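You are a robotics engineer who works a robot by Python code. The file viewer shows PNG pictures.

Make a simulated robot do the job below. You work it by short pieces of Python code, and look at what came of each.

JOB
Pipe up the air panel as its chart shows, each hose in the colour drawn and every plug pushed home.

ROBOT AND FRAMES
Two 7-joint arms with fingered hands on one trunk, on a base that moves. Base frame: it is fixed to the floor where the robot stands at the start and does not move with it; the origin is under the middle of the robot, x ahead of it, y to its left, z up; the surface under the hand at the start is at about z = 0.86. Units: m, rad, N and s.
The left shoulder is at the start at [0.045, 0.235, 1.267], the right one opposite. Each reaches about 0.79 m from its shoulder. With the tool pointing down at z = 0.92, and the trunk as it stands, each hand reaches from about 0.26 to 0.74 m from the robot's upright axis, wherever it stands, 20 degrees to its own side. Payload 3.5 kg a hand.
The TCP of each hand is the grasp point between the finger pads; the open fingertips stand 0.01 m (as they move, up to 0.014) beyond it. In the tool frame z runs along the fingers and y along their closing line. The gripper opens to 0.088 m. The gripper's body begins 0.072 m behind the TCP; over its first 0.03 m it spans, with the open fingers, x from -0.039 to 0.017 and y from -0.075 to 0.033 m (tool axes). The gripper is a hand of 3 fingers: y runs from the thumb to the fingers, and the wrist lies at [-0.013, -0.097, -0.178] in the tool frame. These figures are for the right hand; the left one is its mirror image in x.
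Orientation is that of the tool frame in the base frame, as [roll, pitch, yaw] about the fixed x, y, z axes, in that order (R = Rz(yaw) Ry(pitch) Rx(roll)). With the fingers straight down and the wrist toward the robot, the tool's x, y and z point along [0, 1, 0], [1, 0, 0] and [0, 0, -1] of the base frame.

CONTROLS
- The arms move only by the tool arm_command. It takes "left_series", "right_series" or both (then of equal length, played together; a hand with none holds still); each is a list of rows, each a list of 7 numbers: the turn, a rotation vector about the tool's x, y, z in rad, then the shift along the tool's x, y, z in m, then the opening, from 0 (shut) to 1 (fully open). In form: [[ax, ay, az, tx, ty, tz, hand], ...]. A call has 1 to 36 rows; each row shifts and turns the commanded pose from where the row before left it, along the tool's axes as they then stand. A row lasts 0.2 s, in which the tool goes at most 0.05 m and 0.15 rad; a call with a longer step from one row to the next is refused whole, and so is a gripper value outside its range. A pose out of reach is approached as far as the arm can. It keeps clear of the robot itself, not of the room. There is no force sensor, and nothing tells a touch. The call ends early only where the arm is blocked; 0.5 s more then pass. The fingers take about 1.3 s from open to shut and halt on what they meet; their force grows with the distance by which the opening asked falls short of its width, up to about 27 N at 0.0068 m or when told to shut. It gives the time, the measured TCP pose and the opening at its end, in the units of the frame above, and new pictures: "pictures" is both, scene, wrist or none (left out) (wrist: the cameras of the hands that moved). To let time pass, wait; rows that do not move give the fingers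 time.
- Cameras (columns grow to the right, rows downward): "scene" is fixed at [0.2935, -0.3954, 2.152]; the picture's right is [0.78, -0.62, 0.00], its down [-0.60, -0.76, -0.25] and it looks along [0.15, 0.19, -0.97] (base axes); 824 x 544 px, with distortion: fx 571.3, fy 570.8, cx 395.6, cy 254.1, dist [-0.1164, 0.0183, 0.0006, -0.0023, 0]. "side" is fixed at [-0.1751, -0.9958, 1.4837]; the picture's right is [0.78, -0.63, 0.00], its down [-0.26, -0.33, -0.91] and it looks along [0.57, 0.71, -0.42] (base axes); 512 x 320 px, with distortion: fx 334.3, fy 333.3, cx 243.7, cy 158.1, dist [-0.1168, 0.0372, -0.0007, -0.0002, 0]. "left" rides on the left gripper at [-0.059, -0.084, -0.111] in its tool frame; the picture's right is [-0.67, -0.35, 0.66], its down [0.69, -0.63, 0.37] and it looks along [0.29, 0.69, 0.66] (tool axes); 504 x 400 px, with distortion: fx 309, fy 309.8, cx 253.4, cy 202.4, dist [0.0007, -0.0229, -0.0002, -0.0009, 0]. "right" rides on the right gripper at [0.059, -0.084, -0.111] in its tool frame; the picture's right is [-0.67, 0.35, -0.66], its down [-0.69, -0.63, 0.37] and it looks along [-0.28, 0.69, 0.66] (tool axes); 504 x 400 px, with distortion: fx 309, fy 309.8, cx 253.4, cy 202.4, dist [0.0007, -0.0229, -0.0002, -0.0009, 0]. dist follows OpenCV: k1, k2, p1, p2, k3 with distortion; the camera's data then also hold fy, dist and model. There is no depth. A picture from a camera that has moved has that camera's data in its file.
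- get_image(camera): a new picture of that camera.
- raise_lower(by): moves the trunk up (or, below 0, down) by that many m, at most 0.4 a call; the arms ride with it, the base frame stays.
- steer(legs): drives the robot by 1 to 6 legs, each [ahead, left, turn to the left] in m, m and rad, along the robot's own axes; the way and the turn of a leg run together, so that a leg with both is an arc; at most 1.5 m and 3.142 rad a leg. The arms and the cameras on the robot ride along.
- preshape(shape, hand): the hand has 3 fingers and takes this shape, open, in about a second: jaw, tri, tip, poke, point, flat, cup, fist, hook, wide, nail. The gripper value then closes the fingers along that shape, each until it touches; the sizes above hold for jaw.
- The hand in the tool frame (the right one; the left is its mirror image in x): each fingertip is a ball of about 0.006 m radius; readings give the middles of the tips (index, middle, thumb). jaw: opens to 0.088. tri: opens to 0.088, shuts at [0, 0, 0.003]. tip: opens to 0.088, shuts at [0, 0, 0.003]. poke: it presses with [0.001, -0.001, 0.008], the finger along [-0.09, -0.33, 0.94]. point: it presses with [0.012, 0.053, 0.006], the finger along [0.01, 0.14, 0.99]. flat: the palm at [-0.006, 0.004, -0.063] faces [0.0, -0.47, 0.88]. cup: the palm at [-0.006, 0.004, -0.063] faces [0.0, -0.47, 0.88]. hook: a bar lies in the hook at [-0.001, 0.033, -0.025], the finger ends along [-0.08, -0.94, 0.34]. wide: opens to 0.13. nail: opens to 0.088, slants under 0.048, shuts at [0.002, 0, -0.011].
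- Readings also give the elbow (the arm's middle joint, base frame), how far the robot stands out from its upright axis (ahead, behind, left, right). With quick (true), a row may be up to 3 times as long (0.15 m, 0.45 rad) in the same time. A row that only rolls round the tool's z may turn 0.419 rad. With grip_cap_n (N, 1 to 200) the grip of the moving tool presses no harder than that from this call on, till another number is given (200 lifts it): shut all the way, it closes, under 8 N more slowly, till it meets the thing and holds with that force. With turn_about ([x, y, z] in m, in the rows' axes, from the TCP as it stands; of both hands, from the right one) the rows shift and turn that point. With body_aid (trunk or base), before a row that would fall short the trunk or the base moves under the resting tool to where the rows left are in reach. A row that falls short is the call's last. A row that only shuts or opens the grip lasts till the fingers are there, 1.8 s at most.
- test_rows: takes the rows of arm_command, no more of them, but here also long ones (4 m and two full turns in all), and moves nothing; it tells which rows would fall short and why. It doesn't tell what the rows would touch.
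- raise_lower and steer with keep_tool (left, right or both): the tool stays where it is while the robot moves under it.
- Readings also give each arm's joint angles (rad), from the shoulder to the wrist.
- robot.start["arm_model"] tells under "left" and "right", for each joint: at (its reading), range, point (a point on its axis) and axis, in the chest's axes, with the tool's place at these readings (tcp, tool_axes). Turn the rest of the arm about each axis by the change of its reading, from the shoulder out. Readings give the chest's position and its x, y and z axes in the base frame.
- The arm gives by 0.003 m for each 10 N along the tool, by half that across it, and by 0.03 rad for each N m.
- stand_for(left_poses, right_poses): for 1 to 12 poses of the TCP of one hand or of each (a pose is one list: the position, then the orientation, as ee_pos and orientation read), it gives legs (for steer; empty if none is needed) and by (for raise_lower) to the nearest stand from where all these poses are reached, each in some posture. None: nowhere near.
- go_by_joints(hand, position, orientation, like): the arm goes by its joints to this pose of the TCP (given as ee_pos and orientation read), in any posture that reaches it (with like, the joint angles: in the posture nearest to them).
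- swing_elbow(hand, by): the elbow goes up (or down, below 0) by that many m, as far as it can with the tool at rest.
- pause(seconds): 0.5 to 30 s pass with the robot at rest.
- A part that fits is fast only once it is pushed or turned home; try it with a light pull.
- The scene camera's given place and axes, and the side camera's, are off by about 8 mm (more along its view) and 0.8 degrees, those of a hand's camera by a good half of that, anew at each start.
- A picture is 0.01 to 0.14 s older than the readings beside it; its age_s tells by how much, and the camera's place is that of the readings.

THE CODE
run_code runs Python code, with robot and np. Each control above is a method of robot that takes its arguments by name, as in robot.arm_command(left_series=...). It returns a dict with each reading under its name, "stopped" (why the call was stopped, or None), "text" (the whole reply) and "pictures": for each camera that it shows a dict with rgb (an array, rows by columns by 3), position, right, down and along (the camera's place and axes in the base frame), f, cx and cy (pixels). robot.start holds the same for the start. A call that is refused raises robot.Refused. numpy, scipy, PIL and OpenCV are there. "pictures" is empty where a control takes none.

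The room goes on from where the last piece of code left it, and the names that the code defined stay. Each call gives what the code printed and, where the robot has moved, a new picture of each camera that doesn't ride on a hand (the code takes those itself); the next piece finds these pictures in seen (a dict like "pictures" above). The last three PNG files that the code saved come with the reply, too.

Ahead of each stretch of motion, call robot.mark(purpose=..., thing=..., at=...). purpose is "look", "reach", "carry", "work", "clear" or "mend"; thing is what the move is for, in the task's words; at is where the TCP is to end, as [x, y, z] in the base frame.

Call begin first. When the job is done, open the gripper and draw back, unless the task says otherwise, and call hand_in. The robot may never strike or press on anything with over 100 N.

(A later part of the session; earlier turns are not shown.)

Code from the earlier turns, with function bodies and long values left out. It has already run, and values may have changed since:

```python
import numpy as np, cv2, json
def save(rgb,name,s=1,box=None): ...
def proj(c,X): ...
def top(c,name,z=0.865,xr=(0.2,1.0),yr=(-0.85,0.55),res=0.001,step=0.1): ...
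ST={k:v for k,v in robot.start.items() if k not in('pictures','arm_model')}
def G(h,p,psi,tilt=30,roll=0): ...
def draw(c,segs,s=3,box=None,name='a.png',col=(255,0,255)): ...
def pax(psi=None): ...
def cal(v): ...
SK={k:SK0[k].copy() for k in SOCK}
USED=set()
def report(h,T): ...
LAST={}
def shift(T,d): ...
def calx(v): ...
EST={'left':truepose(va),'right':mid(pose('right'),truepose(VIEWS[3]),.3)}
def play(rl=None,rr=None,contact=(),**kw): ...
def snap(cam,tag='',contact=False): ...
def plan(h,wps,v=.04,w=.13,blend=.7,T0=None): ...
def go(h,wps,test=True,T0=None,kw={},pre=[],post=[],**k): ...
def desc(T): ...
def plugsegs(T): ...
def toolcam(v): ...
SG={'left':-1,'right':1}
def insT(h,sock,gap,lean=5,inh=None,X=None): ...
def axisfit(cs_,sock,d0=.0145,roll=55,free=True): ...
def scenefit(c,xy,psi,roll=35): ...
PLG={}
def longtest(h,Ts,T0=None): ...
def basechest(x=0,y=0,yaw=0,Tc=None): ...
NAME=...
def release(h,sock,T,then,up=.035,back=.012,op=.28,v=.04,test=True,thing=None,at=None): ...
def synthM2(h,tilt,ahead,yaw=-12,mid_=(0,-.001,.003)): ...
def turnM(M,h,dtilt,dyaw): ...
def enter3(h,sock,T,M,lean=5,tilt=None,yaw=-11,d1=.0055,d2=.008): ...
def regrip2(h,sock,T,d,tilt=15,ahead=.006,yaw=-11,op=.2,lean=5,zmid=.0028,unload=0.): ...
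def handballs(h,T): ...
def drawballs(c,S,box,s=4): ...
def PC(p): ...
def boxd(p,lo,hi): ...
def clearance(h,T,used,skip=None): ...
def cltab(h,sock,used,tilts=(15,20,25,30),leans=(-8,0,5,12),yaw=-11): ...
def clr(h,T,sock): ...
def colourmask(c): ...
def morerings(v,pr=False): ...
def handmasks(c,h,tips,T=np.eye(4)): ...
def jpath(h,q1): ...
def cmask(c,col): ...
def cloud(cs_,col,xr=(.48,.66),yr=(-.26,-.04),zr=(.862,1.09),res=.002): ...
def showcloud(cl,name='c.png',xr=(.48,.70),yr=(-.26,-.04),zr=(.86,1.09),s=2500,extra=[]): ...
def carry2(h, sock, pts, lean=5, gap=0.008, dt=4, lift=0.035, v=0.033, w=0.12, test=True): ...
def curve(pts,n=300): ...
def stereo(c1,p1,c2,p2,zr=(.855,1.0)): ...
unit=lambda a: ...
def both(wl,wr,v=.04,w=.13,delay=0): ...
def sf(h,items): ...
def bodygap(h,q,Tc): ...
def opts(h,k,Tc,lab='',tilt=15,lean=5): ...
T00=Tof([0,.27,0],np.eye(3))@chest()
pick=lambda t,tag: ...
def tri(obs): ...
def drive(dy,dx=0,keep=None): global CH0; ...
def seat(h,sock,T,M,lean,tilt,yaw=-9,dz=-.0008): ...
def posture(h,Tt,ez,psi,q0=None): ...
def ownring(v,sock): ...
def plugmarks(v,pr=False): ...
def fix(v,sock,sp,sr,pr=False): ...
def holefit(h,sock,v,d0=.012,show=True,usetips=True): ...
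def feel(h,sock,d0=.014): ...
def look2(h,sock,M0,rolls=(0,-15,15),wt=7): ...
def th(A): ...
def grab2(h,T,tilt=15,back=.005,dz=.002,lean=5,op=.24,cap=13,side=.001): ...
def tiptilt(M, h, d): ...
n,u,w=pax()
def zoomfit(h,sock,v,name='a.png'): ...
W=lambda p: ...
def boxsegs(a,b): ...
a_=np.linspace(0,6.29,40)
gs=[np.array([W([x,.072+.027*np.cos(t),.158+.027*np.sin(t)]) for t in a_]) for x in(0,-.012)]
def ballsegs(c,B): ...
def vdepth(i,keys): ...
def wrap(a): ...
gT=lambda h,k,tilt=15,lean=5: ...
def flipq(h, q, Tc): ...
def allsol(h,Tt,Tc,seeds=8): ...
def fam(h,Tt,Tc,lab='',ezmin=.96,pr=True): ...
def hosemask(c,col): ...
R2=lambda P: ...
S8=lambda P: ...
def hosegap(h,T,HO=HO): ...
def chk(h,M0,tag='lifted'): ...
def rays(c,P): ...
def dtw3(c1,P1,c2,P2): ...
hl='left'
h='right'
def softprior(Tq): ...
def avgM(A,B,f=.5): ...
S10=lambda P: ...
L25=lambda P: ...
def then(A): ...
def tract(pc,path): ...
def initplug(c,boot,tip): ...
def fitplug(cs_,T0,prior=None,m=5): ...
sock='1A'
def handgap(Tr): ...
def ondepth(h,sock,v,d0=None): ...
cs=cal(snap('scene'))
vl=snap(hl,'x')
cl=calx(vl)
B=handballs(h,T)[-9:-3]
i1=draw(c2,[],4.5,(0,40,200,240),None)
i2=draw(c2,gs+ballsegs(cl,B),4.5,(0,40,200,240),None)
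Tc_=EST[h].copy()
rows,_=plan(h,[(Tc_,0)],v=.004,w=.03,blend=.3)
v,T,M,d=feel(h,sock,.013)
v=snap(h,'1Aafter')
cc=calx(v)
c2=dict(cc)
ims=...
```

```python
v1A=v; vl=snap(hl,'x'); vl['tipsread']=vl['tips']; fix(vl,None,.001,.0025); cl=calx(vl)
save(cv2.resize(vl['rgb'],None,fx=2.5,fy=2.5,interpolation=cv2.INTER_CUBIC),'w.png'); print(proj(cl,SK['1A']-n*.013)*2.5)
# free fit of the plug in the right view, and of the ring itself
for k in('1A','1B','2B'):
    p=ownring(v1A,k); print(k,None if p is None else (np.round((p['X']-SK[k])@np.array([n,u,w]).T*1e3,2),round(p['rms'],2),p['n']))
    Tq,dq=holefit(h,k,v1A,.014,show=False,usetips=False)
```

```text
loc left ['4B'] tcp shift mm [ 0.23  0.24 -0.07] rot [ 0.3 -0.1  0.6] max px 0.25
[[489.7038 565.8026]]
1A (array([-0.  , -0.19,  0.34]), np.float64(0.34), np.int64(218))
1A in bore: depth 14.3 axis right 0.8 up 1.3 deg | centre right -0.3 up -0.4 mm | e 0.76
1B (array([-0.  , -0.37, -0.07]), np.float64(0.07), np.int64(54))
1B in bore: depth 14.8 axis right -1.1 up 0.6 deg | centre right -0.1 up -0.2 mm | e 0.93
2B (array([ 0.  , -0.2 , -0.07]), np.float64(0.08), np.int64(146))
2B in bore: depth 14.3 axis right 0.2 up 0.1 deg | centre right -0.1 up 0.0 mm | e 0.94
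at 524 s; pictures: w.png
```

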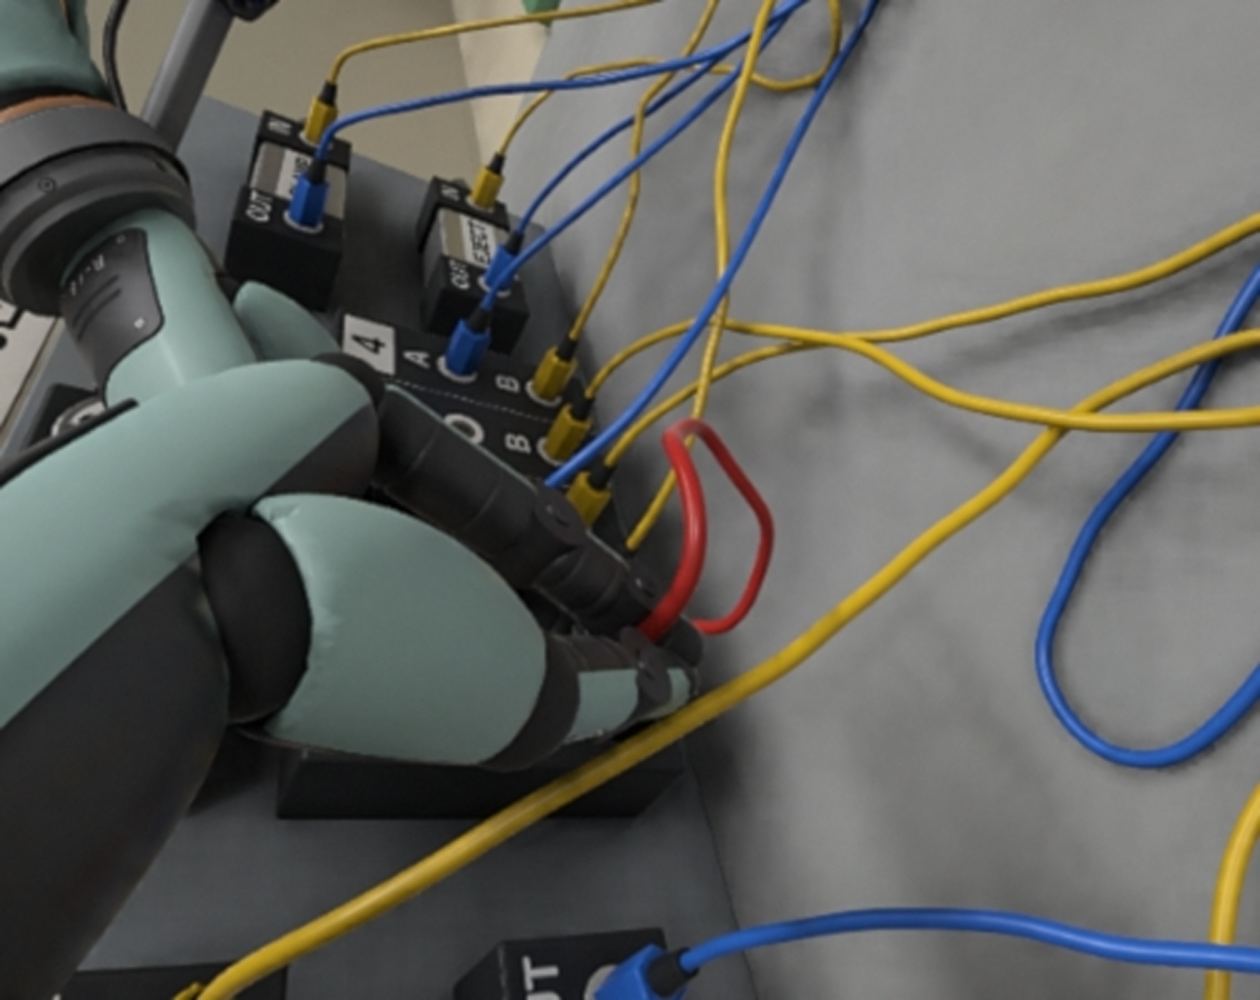

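```python
USED.add('1A')
import inspect,time
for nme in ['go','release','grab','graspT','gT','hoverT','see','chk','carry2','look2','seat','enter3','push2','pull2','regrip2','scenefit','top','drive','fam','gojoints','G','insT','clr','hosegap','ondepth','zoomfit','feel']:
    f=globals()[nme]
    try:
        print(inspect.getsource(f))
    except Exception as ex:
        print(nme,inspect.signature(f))
cs=cal(snap('scene'))
save(cs['rgb'],'s.png') if False else None
```

```text
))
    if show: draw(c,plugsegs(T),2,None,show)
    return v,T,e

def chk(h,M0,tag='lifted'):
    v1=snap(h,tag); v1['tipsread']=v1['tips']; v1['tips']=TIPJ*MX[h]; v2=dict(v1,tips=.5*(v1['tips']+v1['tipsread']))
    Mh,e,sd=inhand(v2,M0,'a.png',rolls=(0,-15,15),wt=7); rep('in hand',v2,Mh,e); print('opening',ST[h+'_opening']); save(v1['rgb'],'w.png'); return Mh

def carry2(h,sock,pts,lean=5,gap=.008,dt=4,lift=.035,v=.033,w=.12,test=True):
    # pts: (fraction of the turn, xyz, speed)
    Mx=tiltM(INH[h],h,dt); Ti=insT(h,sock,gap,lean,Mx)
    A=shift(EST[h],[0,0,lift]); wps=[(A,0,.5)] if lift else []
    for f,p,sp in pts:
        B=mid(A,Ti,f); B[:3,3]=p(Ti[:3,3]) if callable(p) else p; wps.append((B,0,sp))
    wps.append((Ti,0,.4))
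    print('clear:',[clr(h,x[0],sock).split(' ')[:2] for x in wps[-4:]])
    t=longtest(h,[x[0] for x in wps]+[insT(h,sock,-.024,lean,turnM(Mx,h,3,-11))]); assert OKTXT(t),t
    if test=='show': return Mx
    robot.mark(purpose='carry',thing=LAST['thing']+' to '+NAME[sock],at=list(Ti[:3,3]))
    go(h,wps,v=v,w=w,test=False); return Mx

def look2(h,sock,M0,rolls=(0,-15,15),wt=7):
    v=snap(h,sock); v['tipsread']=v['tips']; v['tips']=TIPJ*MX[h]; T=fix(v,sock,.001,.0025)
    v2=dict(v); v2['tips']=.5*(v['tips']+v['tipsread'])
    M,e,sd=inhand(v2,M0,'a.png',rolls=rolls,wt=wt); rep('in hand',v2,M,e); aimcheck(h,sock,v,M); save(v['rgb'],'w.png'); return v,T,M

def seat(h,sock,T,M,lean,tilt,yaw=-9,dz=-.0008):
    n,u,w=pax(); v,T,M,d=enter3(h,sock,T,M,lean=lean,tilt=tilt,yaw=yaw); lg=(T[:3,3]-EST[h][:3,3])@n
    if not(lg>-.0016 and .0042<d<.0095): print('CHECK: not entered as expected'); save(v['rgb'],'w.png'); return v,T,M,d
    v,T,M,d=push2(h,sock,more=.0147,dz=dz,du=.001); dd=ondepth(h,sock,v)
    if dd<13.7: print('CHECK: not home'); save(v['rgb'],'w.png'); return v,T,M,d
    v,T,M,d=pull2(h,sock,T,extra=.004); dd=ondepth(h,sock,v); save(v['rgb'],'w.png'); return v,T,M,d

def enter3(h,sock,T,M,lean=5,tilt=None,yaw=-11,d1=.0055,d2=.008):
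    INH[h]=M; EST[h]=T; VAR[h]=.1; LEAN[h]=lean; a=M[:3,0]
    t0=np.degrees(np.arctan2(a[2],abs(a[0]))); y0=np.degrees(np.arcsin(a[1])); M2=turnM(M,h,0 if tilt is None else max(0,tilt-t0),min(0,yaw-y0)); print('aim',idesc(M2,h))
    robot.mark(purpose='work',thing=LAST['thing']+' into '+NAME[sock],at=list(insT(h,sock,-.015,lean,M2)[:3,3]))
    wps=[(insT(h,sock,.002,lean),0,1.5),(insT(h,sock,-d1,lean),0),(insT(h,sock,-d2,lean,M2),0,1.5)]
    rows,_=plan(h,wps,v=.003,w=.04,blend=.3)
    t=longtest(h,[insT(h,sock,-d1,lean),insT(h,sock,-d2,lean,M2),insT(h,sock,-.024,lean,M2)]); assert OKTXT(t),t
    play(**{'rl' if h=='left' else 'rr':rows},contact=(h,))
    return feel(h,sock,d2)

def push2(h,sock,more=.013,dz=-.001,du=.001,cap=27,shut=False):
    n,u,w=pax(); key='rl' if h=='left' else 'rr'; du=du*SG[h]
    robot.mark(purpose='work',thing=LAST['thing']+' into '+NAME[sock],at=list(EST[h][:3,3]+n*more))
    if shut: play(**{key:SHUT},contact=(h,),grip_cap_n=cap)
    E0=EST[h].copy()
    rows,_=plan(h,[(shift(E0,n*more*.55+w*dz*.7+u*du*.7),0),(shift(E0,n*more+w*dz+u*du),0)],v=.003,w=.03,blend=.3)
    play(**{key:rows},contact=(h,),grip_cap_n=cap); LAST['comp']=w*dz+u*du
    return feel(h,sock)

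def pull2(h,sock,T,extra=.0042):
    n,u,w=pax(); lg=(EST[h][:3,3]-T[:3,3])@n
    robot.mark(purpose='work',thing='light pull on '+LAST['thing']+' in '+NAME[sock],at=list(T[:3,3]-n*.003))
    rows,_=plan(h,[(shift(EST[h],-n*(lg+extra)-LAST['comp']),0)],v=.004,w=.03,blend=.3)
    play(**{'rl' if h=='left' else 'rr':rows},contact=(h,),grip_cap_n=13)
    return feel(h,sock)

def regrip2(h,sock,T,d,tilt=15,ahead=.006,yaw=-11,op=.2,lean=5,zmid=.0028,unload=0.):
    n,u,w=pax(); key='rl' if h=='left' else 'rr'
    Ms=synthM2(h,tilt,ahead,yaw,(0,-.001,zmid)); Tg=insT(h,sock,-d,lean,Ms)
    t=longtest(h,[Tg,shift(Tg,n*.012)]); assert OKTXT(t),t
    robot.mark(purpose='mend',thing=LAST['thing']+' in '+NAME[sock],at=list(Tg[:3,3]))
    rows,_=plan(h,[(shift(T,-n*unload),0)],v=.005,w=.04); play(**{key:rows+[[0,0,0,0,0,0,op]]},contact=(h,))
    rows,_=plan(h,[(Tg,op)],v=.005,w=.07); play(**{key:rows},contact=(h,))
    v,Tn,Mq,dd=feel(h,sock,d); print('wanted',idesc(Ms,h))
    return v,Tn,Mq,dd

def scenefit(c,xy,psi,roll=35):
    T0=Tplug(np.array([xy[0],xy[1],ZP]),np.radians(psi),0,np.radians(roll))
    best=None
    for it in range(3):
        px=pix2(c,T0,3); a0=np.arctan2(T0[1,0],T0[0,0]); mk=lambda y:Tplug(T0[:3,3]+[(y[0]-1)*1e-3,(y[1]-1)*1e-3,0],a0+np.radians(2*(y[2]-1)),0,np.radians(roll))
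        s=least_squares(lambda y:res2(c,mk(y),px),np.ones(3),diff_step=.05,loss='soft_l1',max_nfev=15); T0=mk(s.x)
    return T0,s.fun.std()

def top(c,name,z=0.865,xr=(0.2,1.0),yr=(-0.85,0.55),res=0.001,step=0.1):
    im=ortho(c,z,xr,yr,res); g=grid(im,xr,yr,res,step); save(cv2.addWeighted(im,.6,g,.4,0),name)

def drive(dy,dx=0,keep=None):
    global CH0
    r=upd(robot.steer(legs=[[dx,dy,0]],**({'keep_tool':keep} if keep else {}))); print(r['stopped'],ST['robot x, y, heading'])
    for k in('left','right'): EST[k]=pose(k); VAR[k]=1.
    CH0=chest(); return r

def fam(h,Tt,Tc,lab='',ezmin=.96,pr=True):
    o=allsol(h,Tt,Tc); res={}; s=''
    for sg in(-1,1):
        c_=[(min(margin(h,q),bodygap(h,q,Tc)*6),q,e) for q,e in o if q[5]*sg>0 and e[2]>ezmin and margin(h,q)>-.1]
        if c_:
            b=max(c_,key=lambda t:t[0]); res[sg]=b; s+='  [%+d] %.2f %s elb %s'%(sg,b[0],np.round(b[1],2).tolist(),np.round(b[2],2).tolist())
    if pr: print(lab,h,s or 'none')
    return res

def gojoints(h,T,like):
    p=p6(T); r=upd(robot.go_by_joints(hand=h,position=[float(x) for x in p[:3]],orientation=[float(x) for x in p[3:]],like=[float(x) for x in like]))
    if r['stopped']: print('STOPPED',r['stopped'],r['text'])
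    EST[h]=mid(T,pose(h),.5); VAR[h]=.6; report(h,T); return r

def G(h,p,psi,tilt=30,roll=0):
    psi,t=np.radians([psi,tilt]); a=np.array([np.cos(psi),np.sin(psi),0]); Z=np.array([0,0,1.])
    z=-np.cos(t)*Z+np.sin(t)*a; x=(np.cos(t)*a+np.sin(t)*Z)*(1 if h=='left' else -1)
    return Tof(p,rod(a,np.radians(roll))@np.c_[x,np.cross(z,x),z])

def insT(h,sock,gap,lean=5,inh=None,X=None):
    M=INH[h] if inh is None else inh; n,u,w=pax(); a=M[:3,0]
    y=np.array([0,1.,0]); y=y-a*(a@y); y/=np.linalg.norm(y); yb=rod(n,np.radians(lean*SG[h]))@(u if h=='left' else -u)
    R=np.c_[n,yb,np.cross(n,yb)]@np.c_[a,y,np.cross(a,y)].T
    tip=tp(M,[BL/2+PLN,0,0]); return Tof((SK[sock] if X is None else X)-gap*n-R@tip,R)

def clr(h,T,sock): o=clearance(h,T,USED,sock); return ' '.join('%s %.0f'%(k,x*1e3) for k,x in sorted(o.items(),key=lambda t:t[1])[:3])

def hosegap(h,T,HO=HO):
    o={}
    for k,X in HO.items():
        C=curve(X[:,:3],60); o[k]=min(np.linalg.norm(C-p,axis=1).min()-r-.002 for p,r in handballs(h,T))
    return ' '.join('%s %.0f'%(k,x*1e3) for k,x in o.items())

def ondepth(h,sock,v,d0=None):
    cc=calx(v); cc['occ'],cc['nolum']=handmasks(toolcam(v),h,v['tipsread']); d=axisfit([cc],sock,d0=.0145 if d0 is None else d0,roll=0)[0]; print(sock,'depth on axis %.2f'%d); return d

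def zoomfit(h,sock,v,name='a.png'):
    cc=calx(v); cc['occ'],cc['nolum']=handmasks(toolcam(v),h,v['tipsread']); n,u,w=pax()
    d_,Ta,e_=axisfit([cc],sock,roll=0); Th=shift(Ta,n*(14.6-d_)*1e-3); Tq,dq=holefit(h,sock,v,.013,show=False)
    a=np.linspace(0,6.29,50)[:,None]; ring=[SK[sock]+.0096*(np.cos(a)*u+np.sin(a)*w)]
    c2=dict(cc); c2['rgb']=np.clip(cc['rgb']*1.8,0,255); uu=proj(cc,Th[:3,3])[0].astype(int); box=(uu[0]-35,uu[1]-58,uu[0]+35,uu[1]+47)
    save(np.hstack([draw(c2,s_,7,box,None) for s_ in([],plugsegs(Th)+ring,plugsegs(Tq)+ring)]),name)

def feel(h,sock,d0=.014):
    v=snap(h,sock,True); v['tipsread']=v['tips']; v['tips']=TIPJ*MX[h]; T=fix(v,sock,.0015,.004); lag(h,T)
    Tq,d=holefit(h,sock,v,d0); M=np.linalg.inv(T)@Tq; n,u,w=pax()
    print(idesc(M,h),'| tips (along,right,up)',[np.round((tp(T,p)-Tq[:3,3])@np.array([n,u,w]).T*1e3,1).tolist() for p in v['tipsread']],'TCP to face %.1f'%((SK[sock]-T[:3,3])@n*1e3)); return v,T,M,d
at 524 s; pictures: none, as the robot has not moved
```

```python
top(cs,'t.png',z=.868,xr=(.2,.8),yr=(-.45,.3),res=.0006,step=.05)
save(snap('left')['rgb'],'l.png'); save(snap('right')['rgb'],'r.png')
```

```text
at 524 s; pictures: t.png, l.png, r.png
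```

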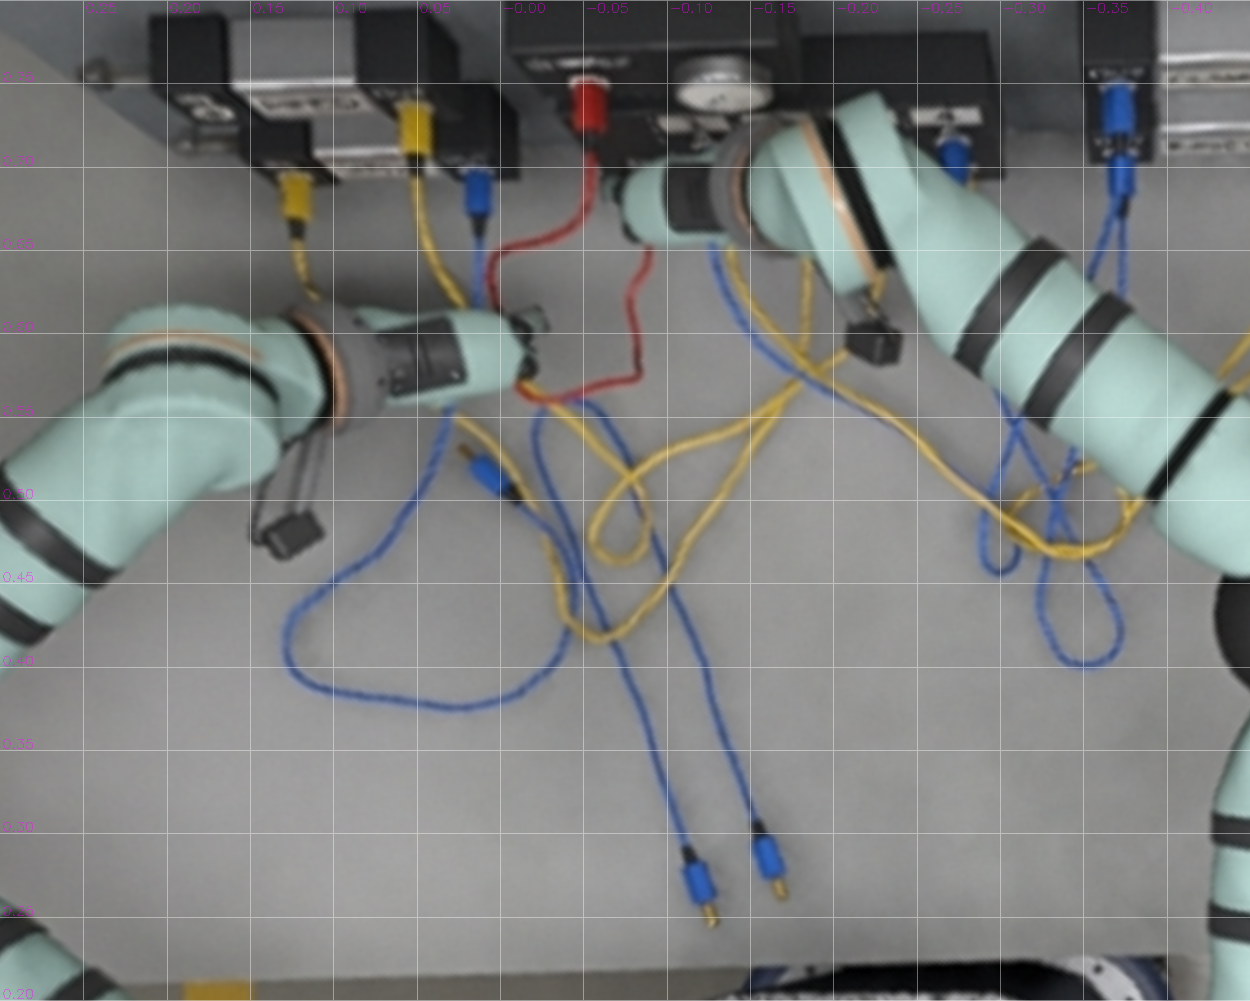

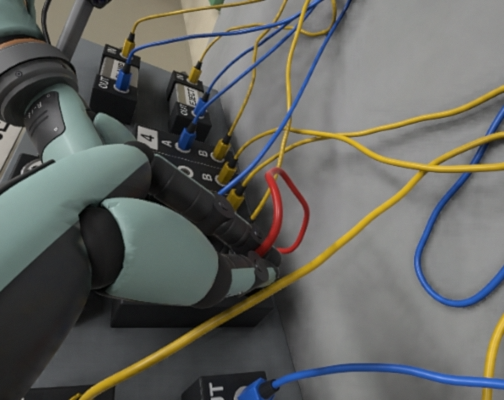

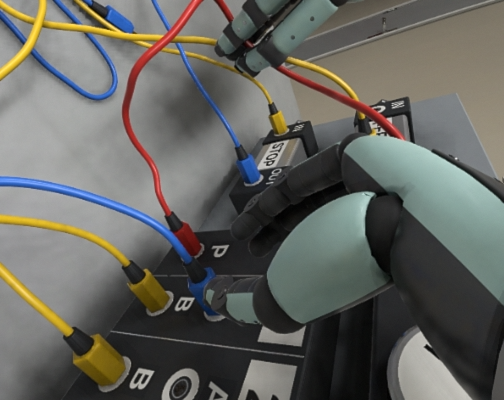

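```python
for k,(xy,ps) in {'bL2':((.516,.007),47),'bM1':((.271,-.120),-160),'bM2':((.285,-.161),-160)}.items():
    T,e=scenefit(cs,xy,ps); PLG[k]=T; print(k,desc(T),'e %.2f'%e)
h='right'; hl='left'
Ms=synthM2(h,20,.006,-8,(0,-.001,.0028))
for by in(-.213,-.12,-.06,0,.05,.1):
    Tc=basechest(0,by,0,T00); print('base',by)
    for k in('bL2','bM1','bM2'): 
        r=fam(h,gT(h,k),Tc,k,pr=False); print('  ',k,{s:(round(x[0],2)) for s,x in r.items()},end='')
    for s_ in('2A','3A','FI'):
        r=fam(h,insT(h,s_,-.015,5,Ms),Tc,s_,pr=False); print('  ',s_,{s:(round(x[0],2)) for s,x in r.items()},end='')
    print()
```

```text
bL2 c [0.5142 0.0057 0.8685] yaw 44.5 pitch 0.0 roll 35.0 tip [0.5337 0.0248 0.8685] e 0.69
bM1 c [ 0.2701 -0.1197  0.8685] yaw -159.9 pitch 0.0 roll 35.0 tip [ 0.2444 -0.1291  0.8685] e 0.40
bM2 c [ 0.2852 -0.1611  0.8685] yaw -160.2 pitch 0.0 roll 35.0 tip [ 0.2595 -0.1704  0.8685] e 0.39
base -0.213
   bL2 {-1: np.float64(0.33), 1: np.float64(0.36)}   bM1 {-1: np.float64(-0.03), 1: np.float64(0.28)}   bM2 {-1: np.float64(-0.01), 1: np.float64(0.42)}   2A {-1: np.float64(0.84), 1: np.float64(0.92)}   3A {-1: np.float64(0.88), 1: np.float64(0.99)}   FI {}
base -0.12
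   bL2 {-1: np.float64(0.62), 1: np.float64(0.78)}   bM1 {-1: np.float64(0.08), 1: np.float64(0.55)}   bM2 {-1: np.float64(0.17), 1: np.float64(0.52)}   2A {-1: np.float64(0.89), 1: np.float64(1.05)}   3A {-1: np.float64(0.9), 1: np.float64(1.05)}   FI {}
base -0.06
   bL2 {-1: np.float64(0.69), 1: np.float64(0.97)}   bM1 {-1: np.float64(0.2), 1: np.float64(0.42)}   bM2 {-1: np.float64(0.3), 1: np.float64(0.33)}   2A {-1: np.float64(0.89), 1: np.float64(1.06)}   3A {-1: np.float64(0.82), 1: np.float64(1.02)}   FI {}
base 0
   bL2 {-1: np.float64(0.57), 1: np.float64(1.12)}   bM1 {-1: np.float64(0.23), 1: np.float64(0.24)}   bM2 {-1: np.float64(0.15), 1: np.float64(0.16)}   2A {-1: np.float64(0.8), 1: np.float64(1.01)}   3A {-1: np.float64(0.73), 1: np.float64(0.93)}   FI {-1: np.float64(0.65), 1: np.float64(0.66)}
base 0.05
   bL2 {-1: np.float64(0.49), 1: np.float64(1.07)}   bM1 {-1: np.float64(0.09), 1: np.float64(0.11)}   bM2 {-1: np.float64(0.04), 1: np.float64(0.05)}   2A {-1: np.float64(0.72), 1: np.float64(0.93)}   3A {-1: np.float64(0.68), 1: np.float64(0.8)}   FI {-1: np.float64(0.79), 1: np.float64(0.85)}
base 0.1
   bL2 {-1: np.float64(0.42), 1: np.float64(1.04)}   bM1 {-1: np.float64(-0.01), 1: np.float64(-0.01)}   bM2 {-1: np.float64(-0.04), 1: np.float64(-0.04)}   2A {-1: np.float64(0.67), 1: np.float64(0.8)}   3A {-1: np.float64(0.56), 1: np.float64(0.58)}   FI {-1: np.float64(0.84), 1: np.float64(0.96)}
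at 524 s; pictures: none, as the robot has not moved
```

```python
n,u,w=pax()
R0=EST[h].copy(); L0=EST[hl].copy()
R1=shift(R0,[-.012,0,.025]); R2=G(h,np.array([.555,-.19,1.06]),20,18,SG[h]*5)
L1=shift(L0,[.004,-.03,-.004]); L2=shift(L1,[-.004,-.003,.06]); L3=G(hl,np.array([.45,.10,1.09]),0,15,SG[hl]*5)
rr,pr_=plan(h,[(R1,.26,.6),(R2,.26)],v=.03)
rl1,_=plan(hl,[(L1,0)],v=.012)
print(len(rr),len(rl1))
print([clr(hl,T,None) for T in(L0,L1,L2)])
print(longtest(h,[R1,R2])[:200]); print(longtest(hl,[L1,L2,L3])[:200])
```

```text
7 4
['plugs 69 valves 99 cyl 101', 'plugs 68 valves 94 supply 98', 'plugs 61 supply 98 gauge 103']
every row is in reach
every row is in reach
at 524 s; pictures: scene, side
```

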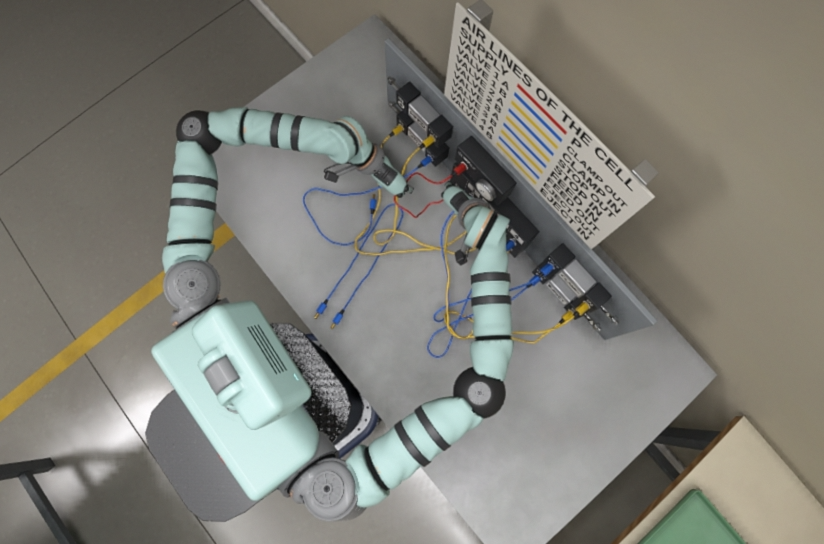

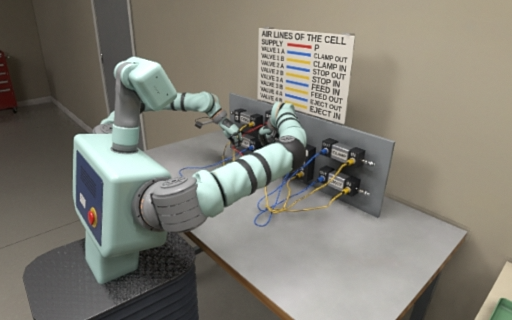

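```python
rl2,_=plan(hl,[(L2,.42)],v=.025,T0=L1)
rl=[[0]*7]*3+rl1+[[0,0,0,0,0,0,.42]]+[r_[:6]+[.42] for r_ in rl2]
robot.mark(purpose='clear',thing='red hose, and blue hose plug in 1A',at=list(L2[:3,3]))
r=play(rl=rl,rr=rr); report(h,R2); report(hl,L2)
save(snap('left')['rgb'],'l.png'); save(snap('right')['rgb'],'r.png')
top(cal(snap('scene')),'t.png',z=.95,xr=(.3,.75),yr=(-.4,.2),res=.0006,step=.05)
```

```text
right at [ 0.5548 -0.1907  1.0601] err mm [-0.2 -0.7  0.1] mrad [1.7 0.5 1.4] open 0.023 
  q [1.873, 0.799, -1.206, 1.393, -1.307, 1.26, 1.724] elbow [0.3746, -0.5342, 1.1712] chest [0.0375, -0.2145, 1.0926]
left at [ 0.5641 -0.0772  1.04  ] err mm [-0.38 -0.1  -0.56] mrad [ 1.9 -1.4 -0.2] open 0.0357 
  q [1.742, 1.283, -1.215, 1.785, 2.197, -1.03, -0.333] elbow [0.2988, 0.2299, 1.171] chest [0.0375, -0.2145, 1.0926]
at 529 s; pictures: scene, side, l.png, r.png, t.png
```

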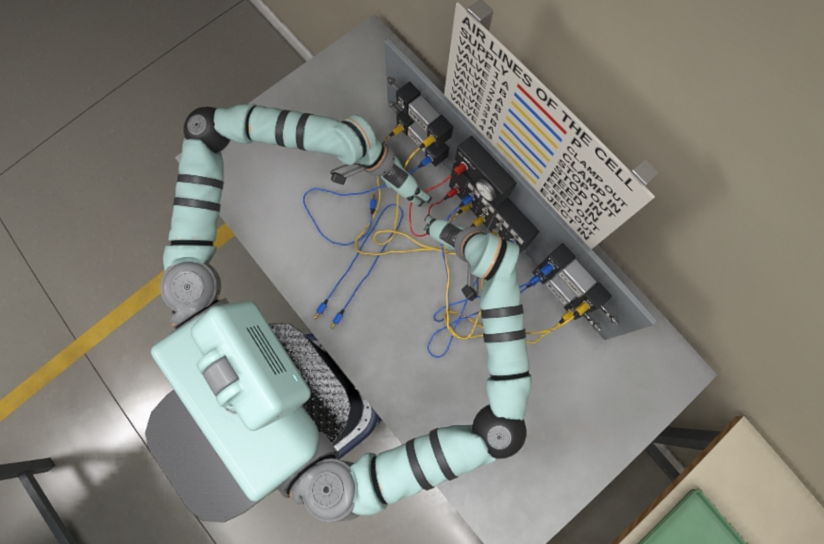

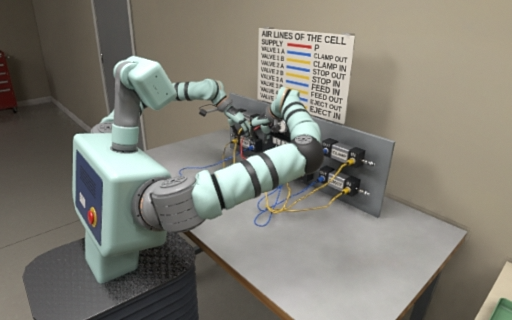

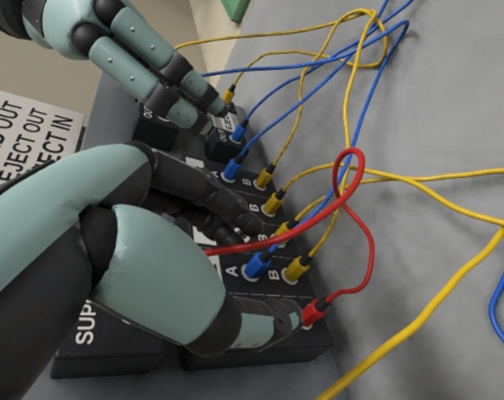

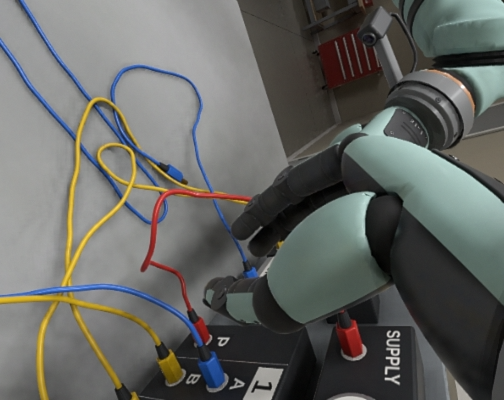

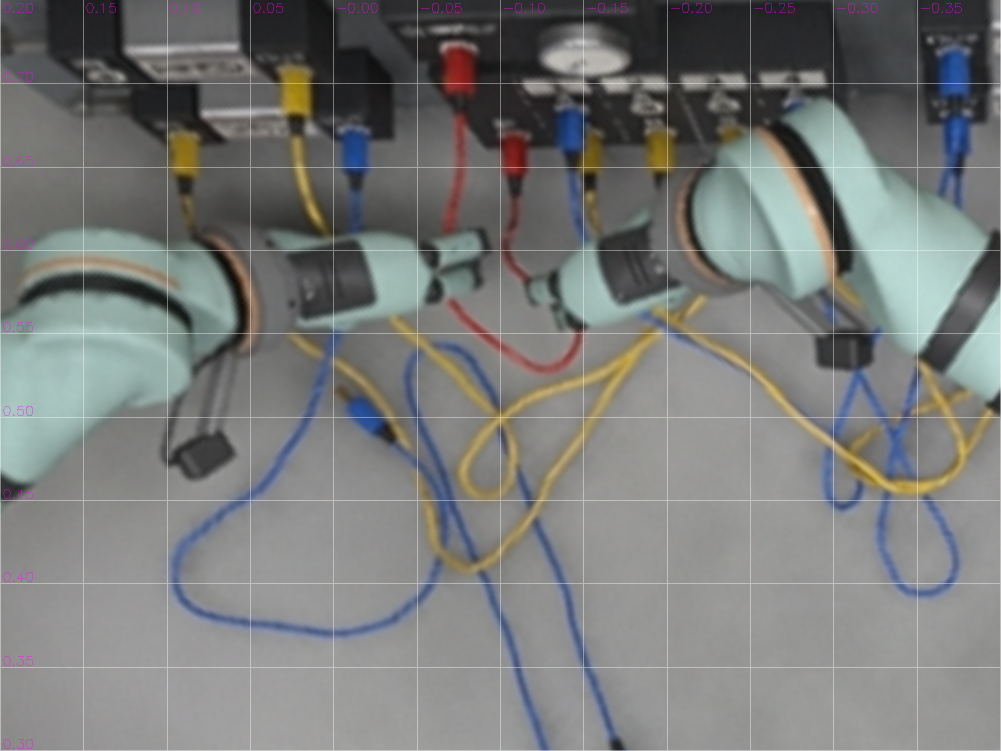

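```python
v=snap(h,'1A',True); v['tipsread']=v['tips']; T=fix(v,'1A',.0015,.004)
for s_ in('1A','1B','P','SUP'):
    try: ondepth(h,s_,v)
    except Exception as ex: print(s_,ex)
zoomfit(h,'1A',v,'z.png')
L2b=shift(EST[hl],[-.02,0,.04])
robot.mark(purpose='clear',thing='red hose',at=list(L3[:3,3]))
go(hl,[(L2b,.42,.5),(G(hl,np.array([.47,.03,1.11]),5,15,SG[hl]*5),.3),(L3,.25)],v=.04)
save(snap('left')['rgb'],'l.png'); save(snap('right')['rgb'],'r.png')
```

```text
loc right ['1A', '1B'] tcp shift mm [ 0.15 -0.2  -0.06] rot [ 0.1  0.3 -0.4] max px 0.47
1A depth on axis 14.02
1B depth on axis 14.71
P depth on axis 14.60
SUP depth on axis 8.88
1A in bore: depth 14.3 axis right 0.8 up 1.2 deg | centre right -0.4 up -0.1 mm | e 0.98
left at [0.4504 0.1007 1.0907] err mm [0.4 0.7 0.7] mrad [-1.3  3.8 -0.7] open 0.0235 
  q [0.927, 1.714, -0.26, 1.796, 2.868, -1.63, -0.635] elbow [0.1672, 0.3104, 1.1501] chest [0.0387, -0.2126, 1.0904]
at 532 s; pictures: scene, side, z.png, l.png, r.png
```

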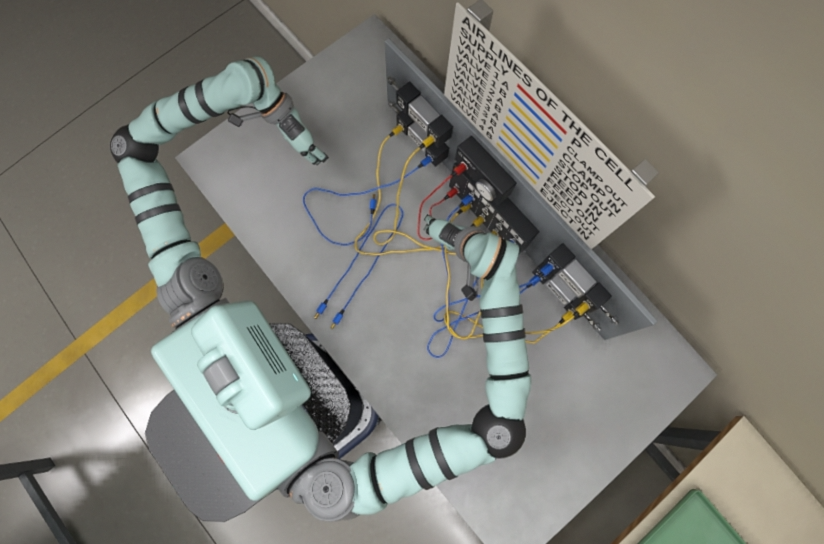

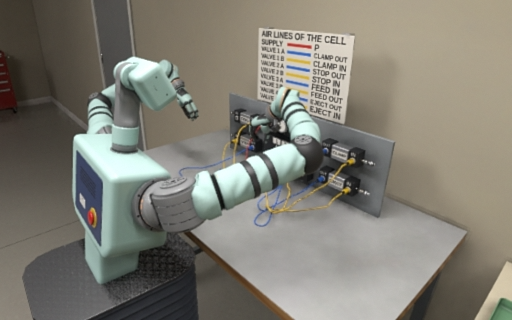

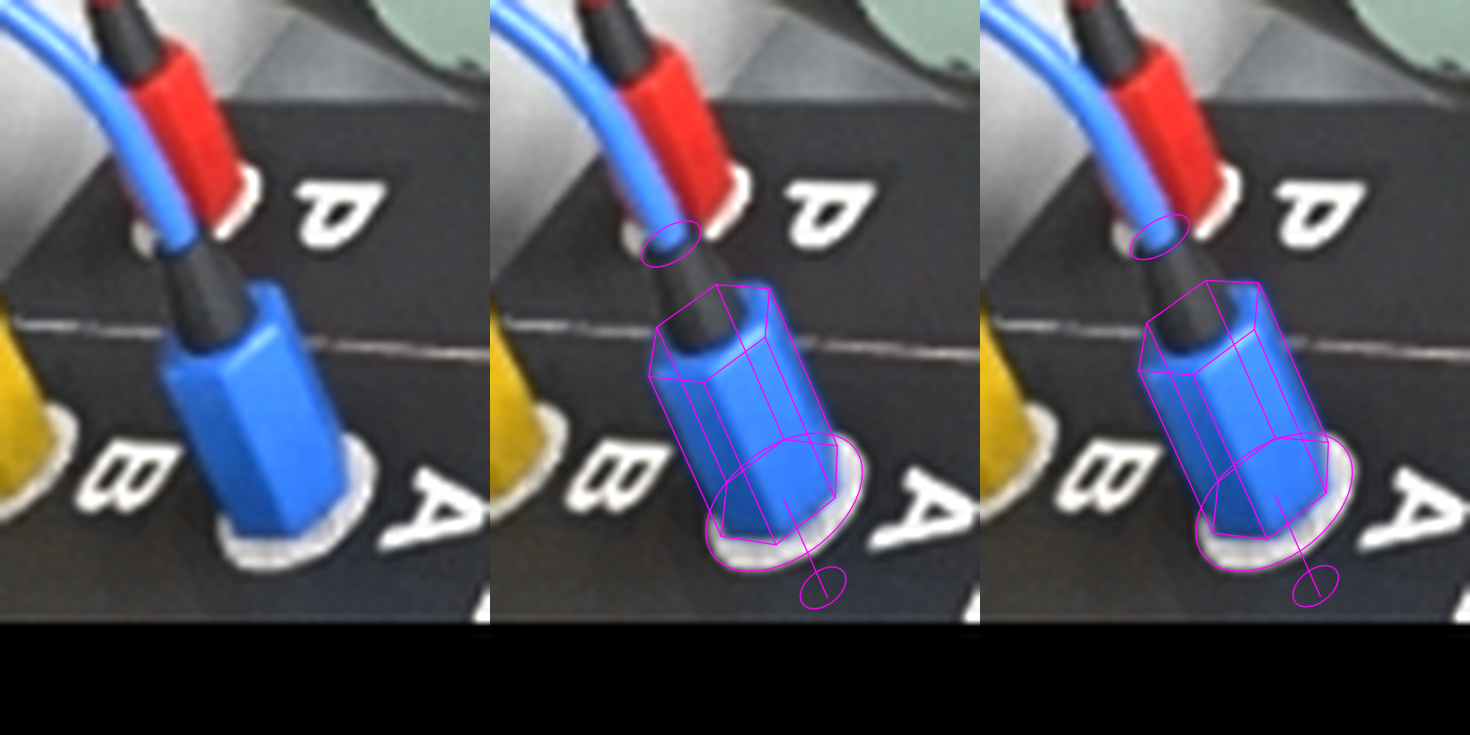

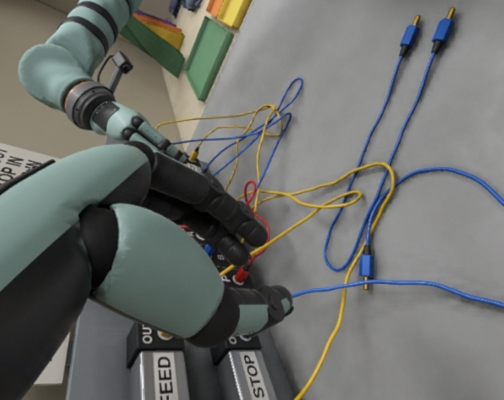

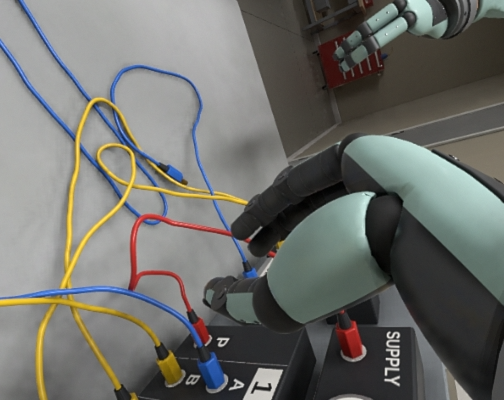

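```python
v=snap(h,'SUP',True); v['tipsread']=v['tips']; T=fix(v,'SUP',.0015,.004)
print(SK['SUP'])
ondepth(h,'SUP',v); ondepth(h,'SUP',v,.010)
zoomfit(h,'SUP',v,'z.png')
```

```text
loc right ['SUP', '1A', '1B'] tcp shift mm [ 0.42  0.61 -0.13] rot [ 0.5 -0.4  0.4] max px 0.57
[ 0.6773 -0.107   1.0727]
SUP depth on axis 19.40
SUP depth on axis 8.54
SUP in bore: depth 8.4 axis right -2.4 up -1.2 deg | centre right 1.0 up 0.4 mm | e 1.03
at 532 s; pictures: z.png
```

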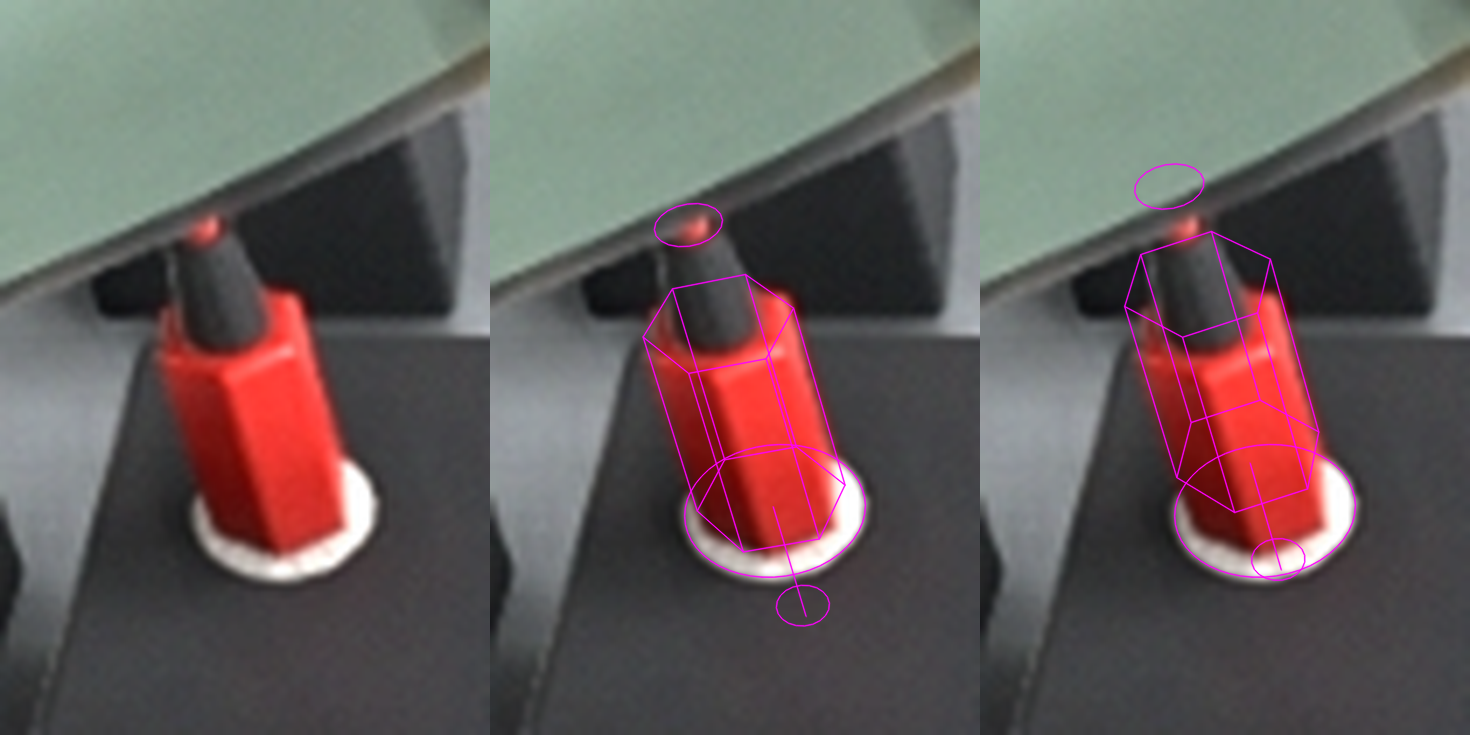

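```python
vl=snap(hl,'bL2'); vr=v; cs=cal(snap('scene')); cl_=calx(vl); cr_=calx(vr)
draw(cl_,[],3,(150,100,504,400),'l.png'); draw(cr_,[],4,(50,50,330,330),'r.png'); draw(cs,[],7,(290,110,500,280),'s.png')
```

```text
at 532 s; pictures: l.png, r.png, s.png
```

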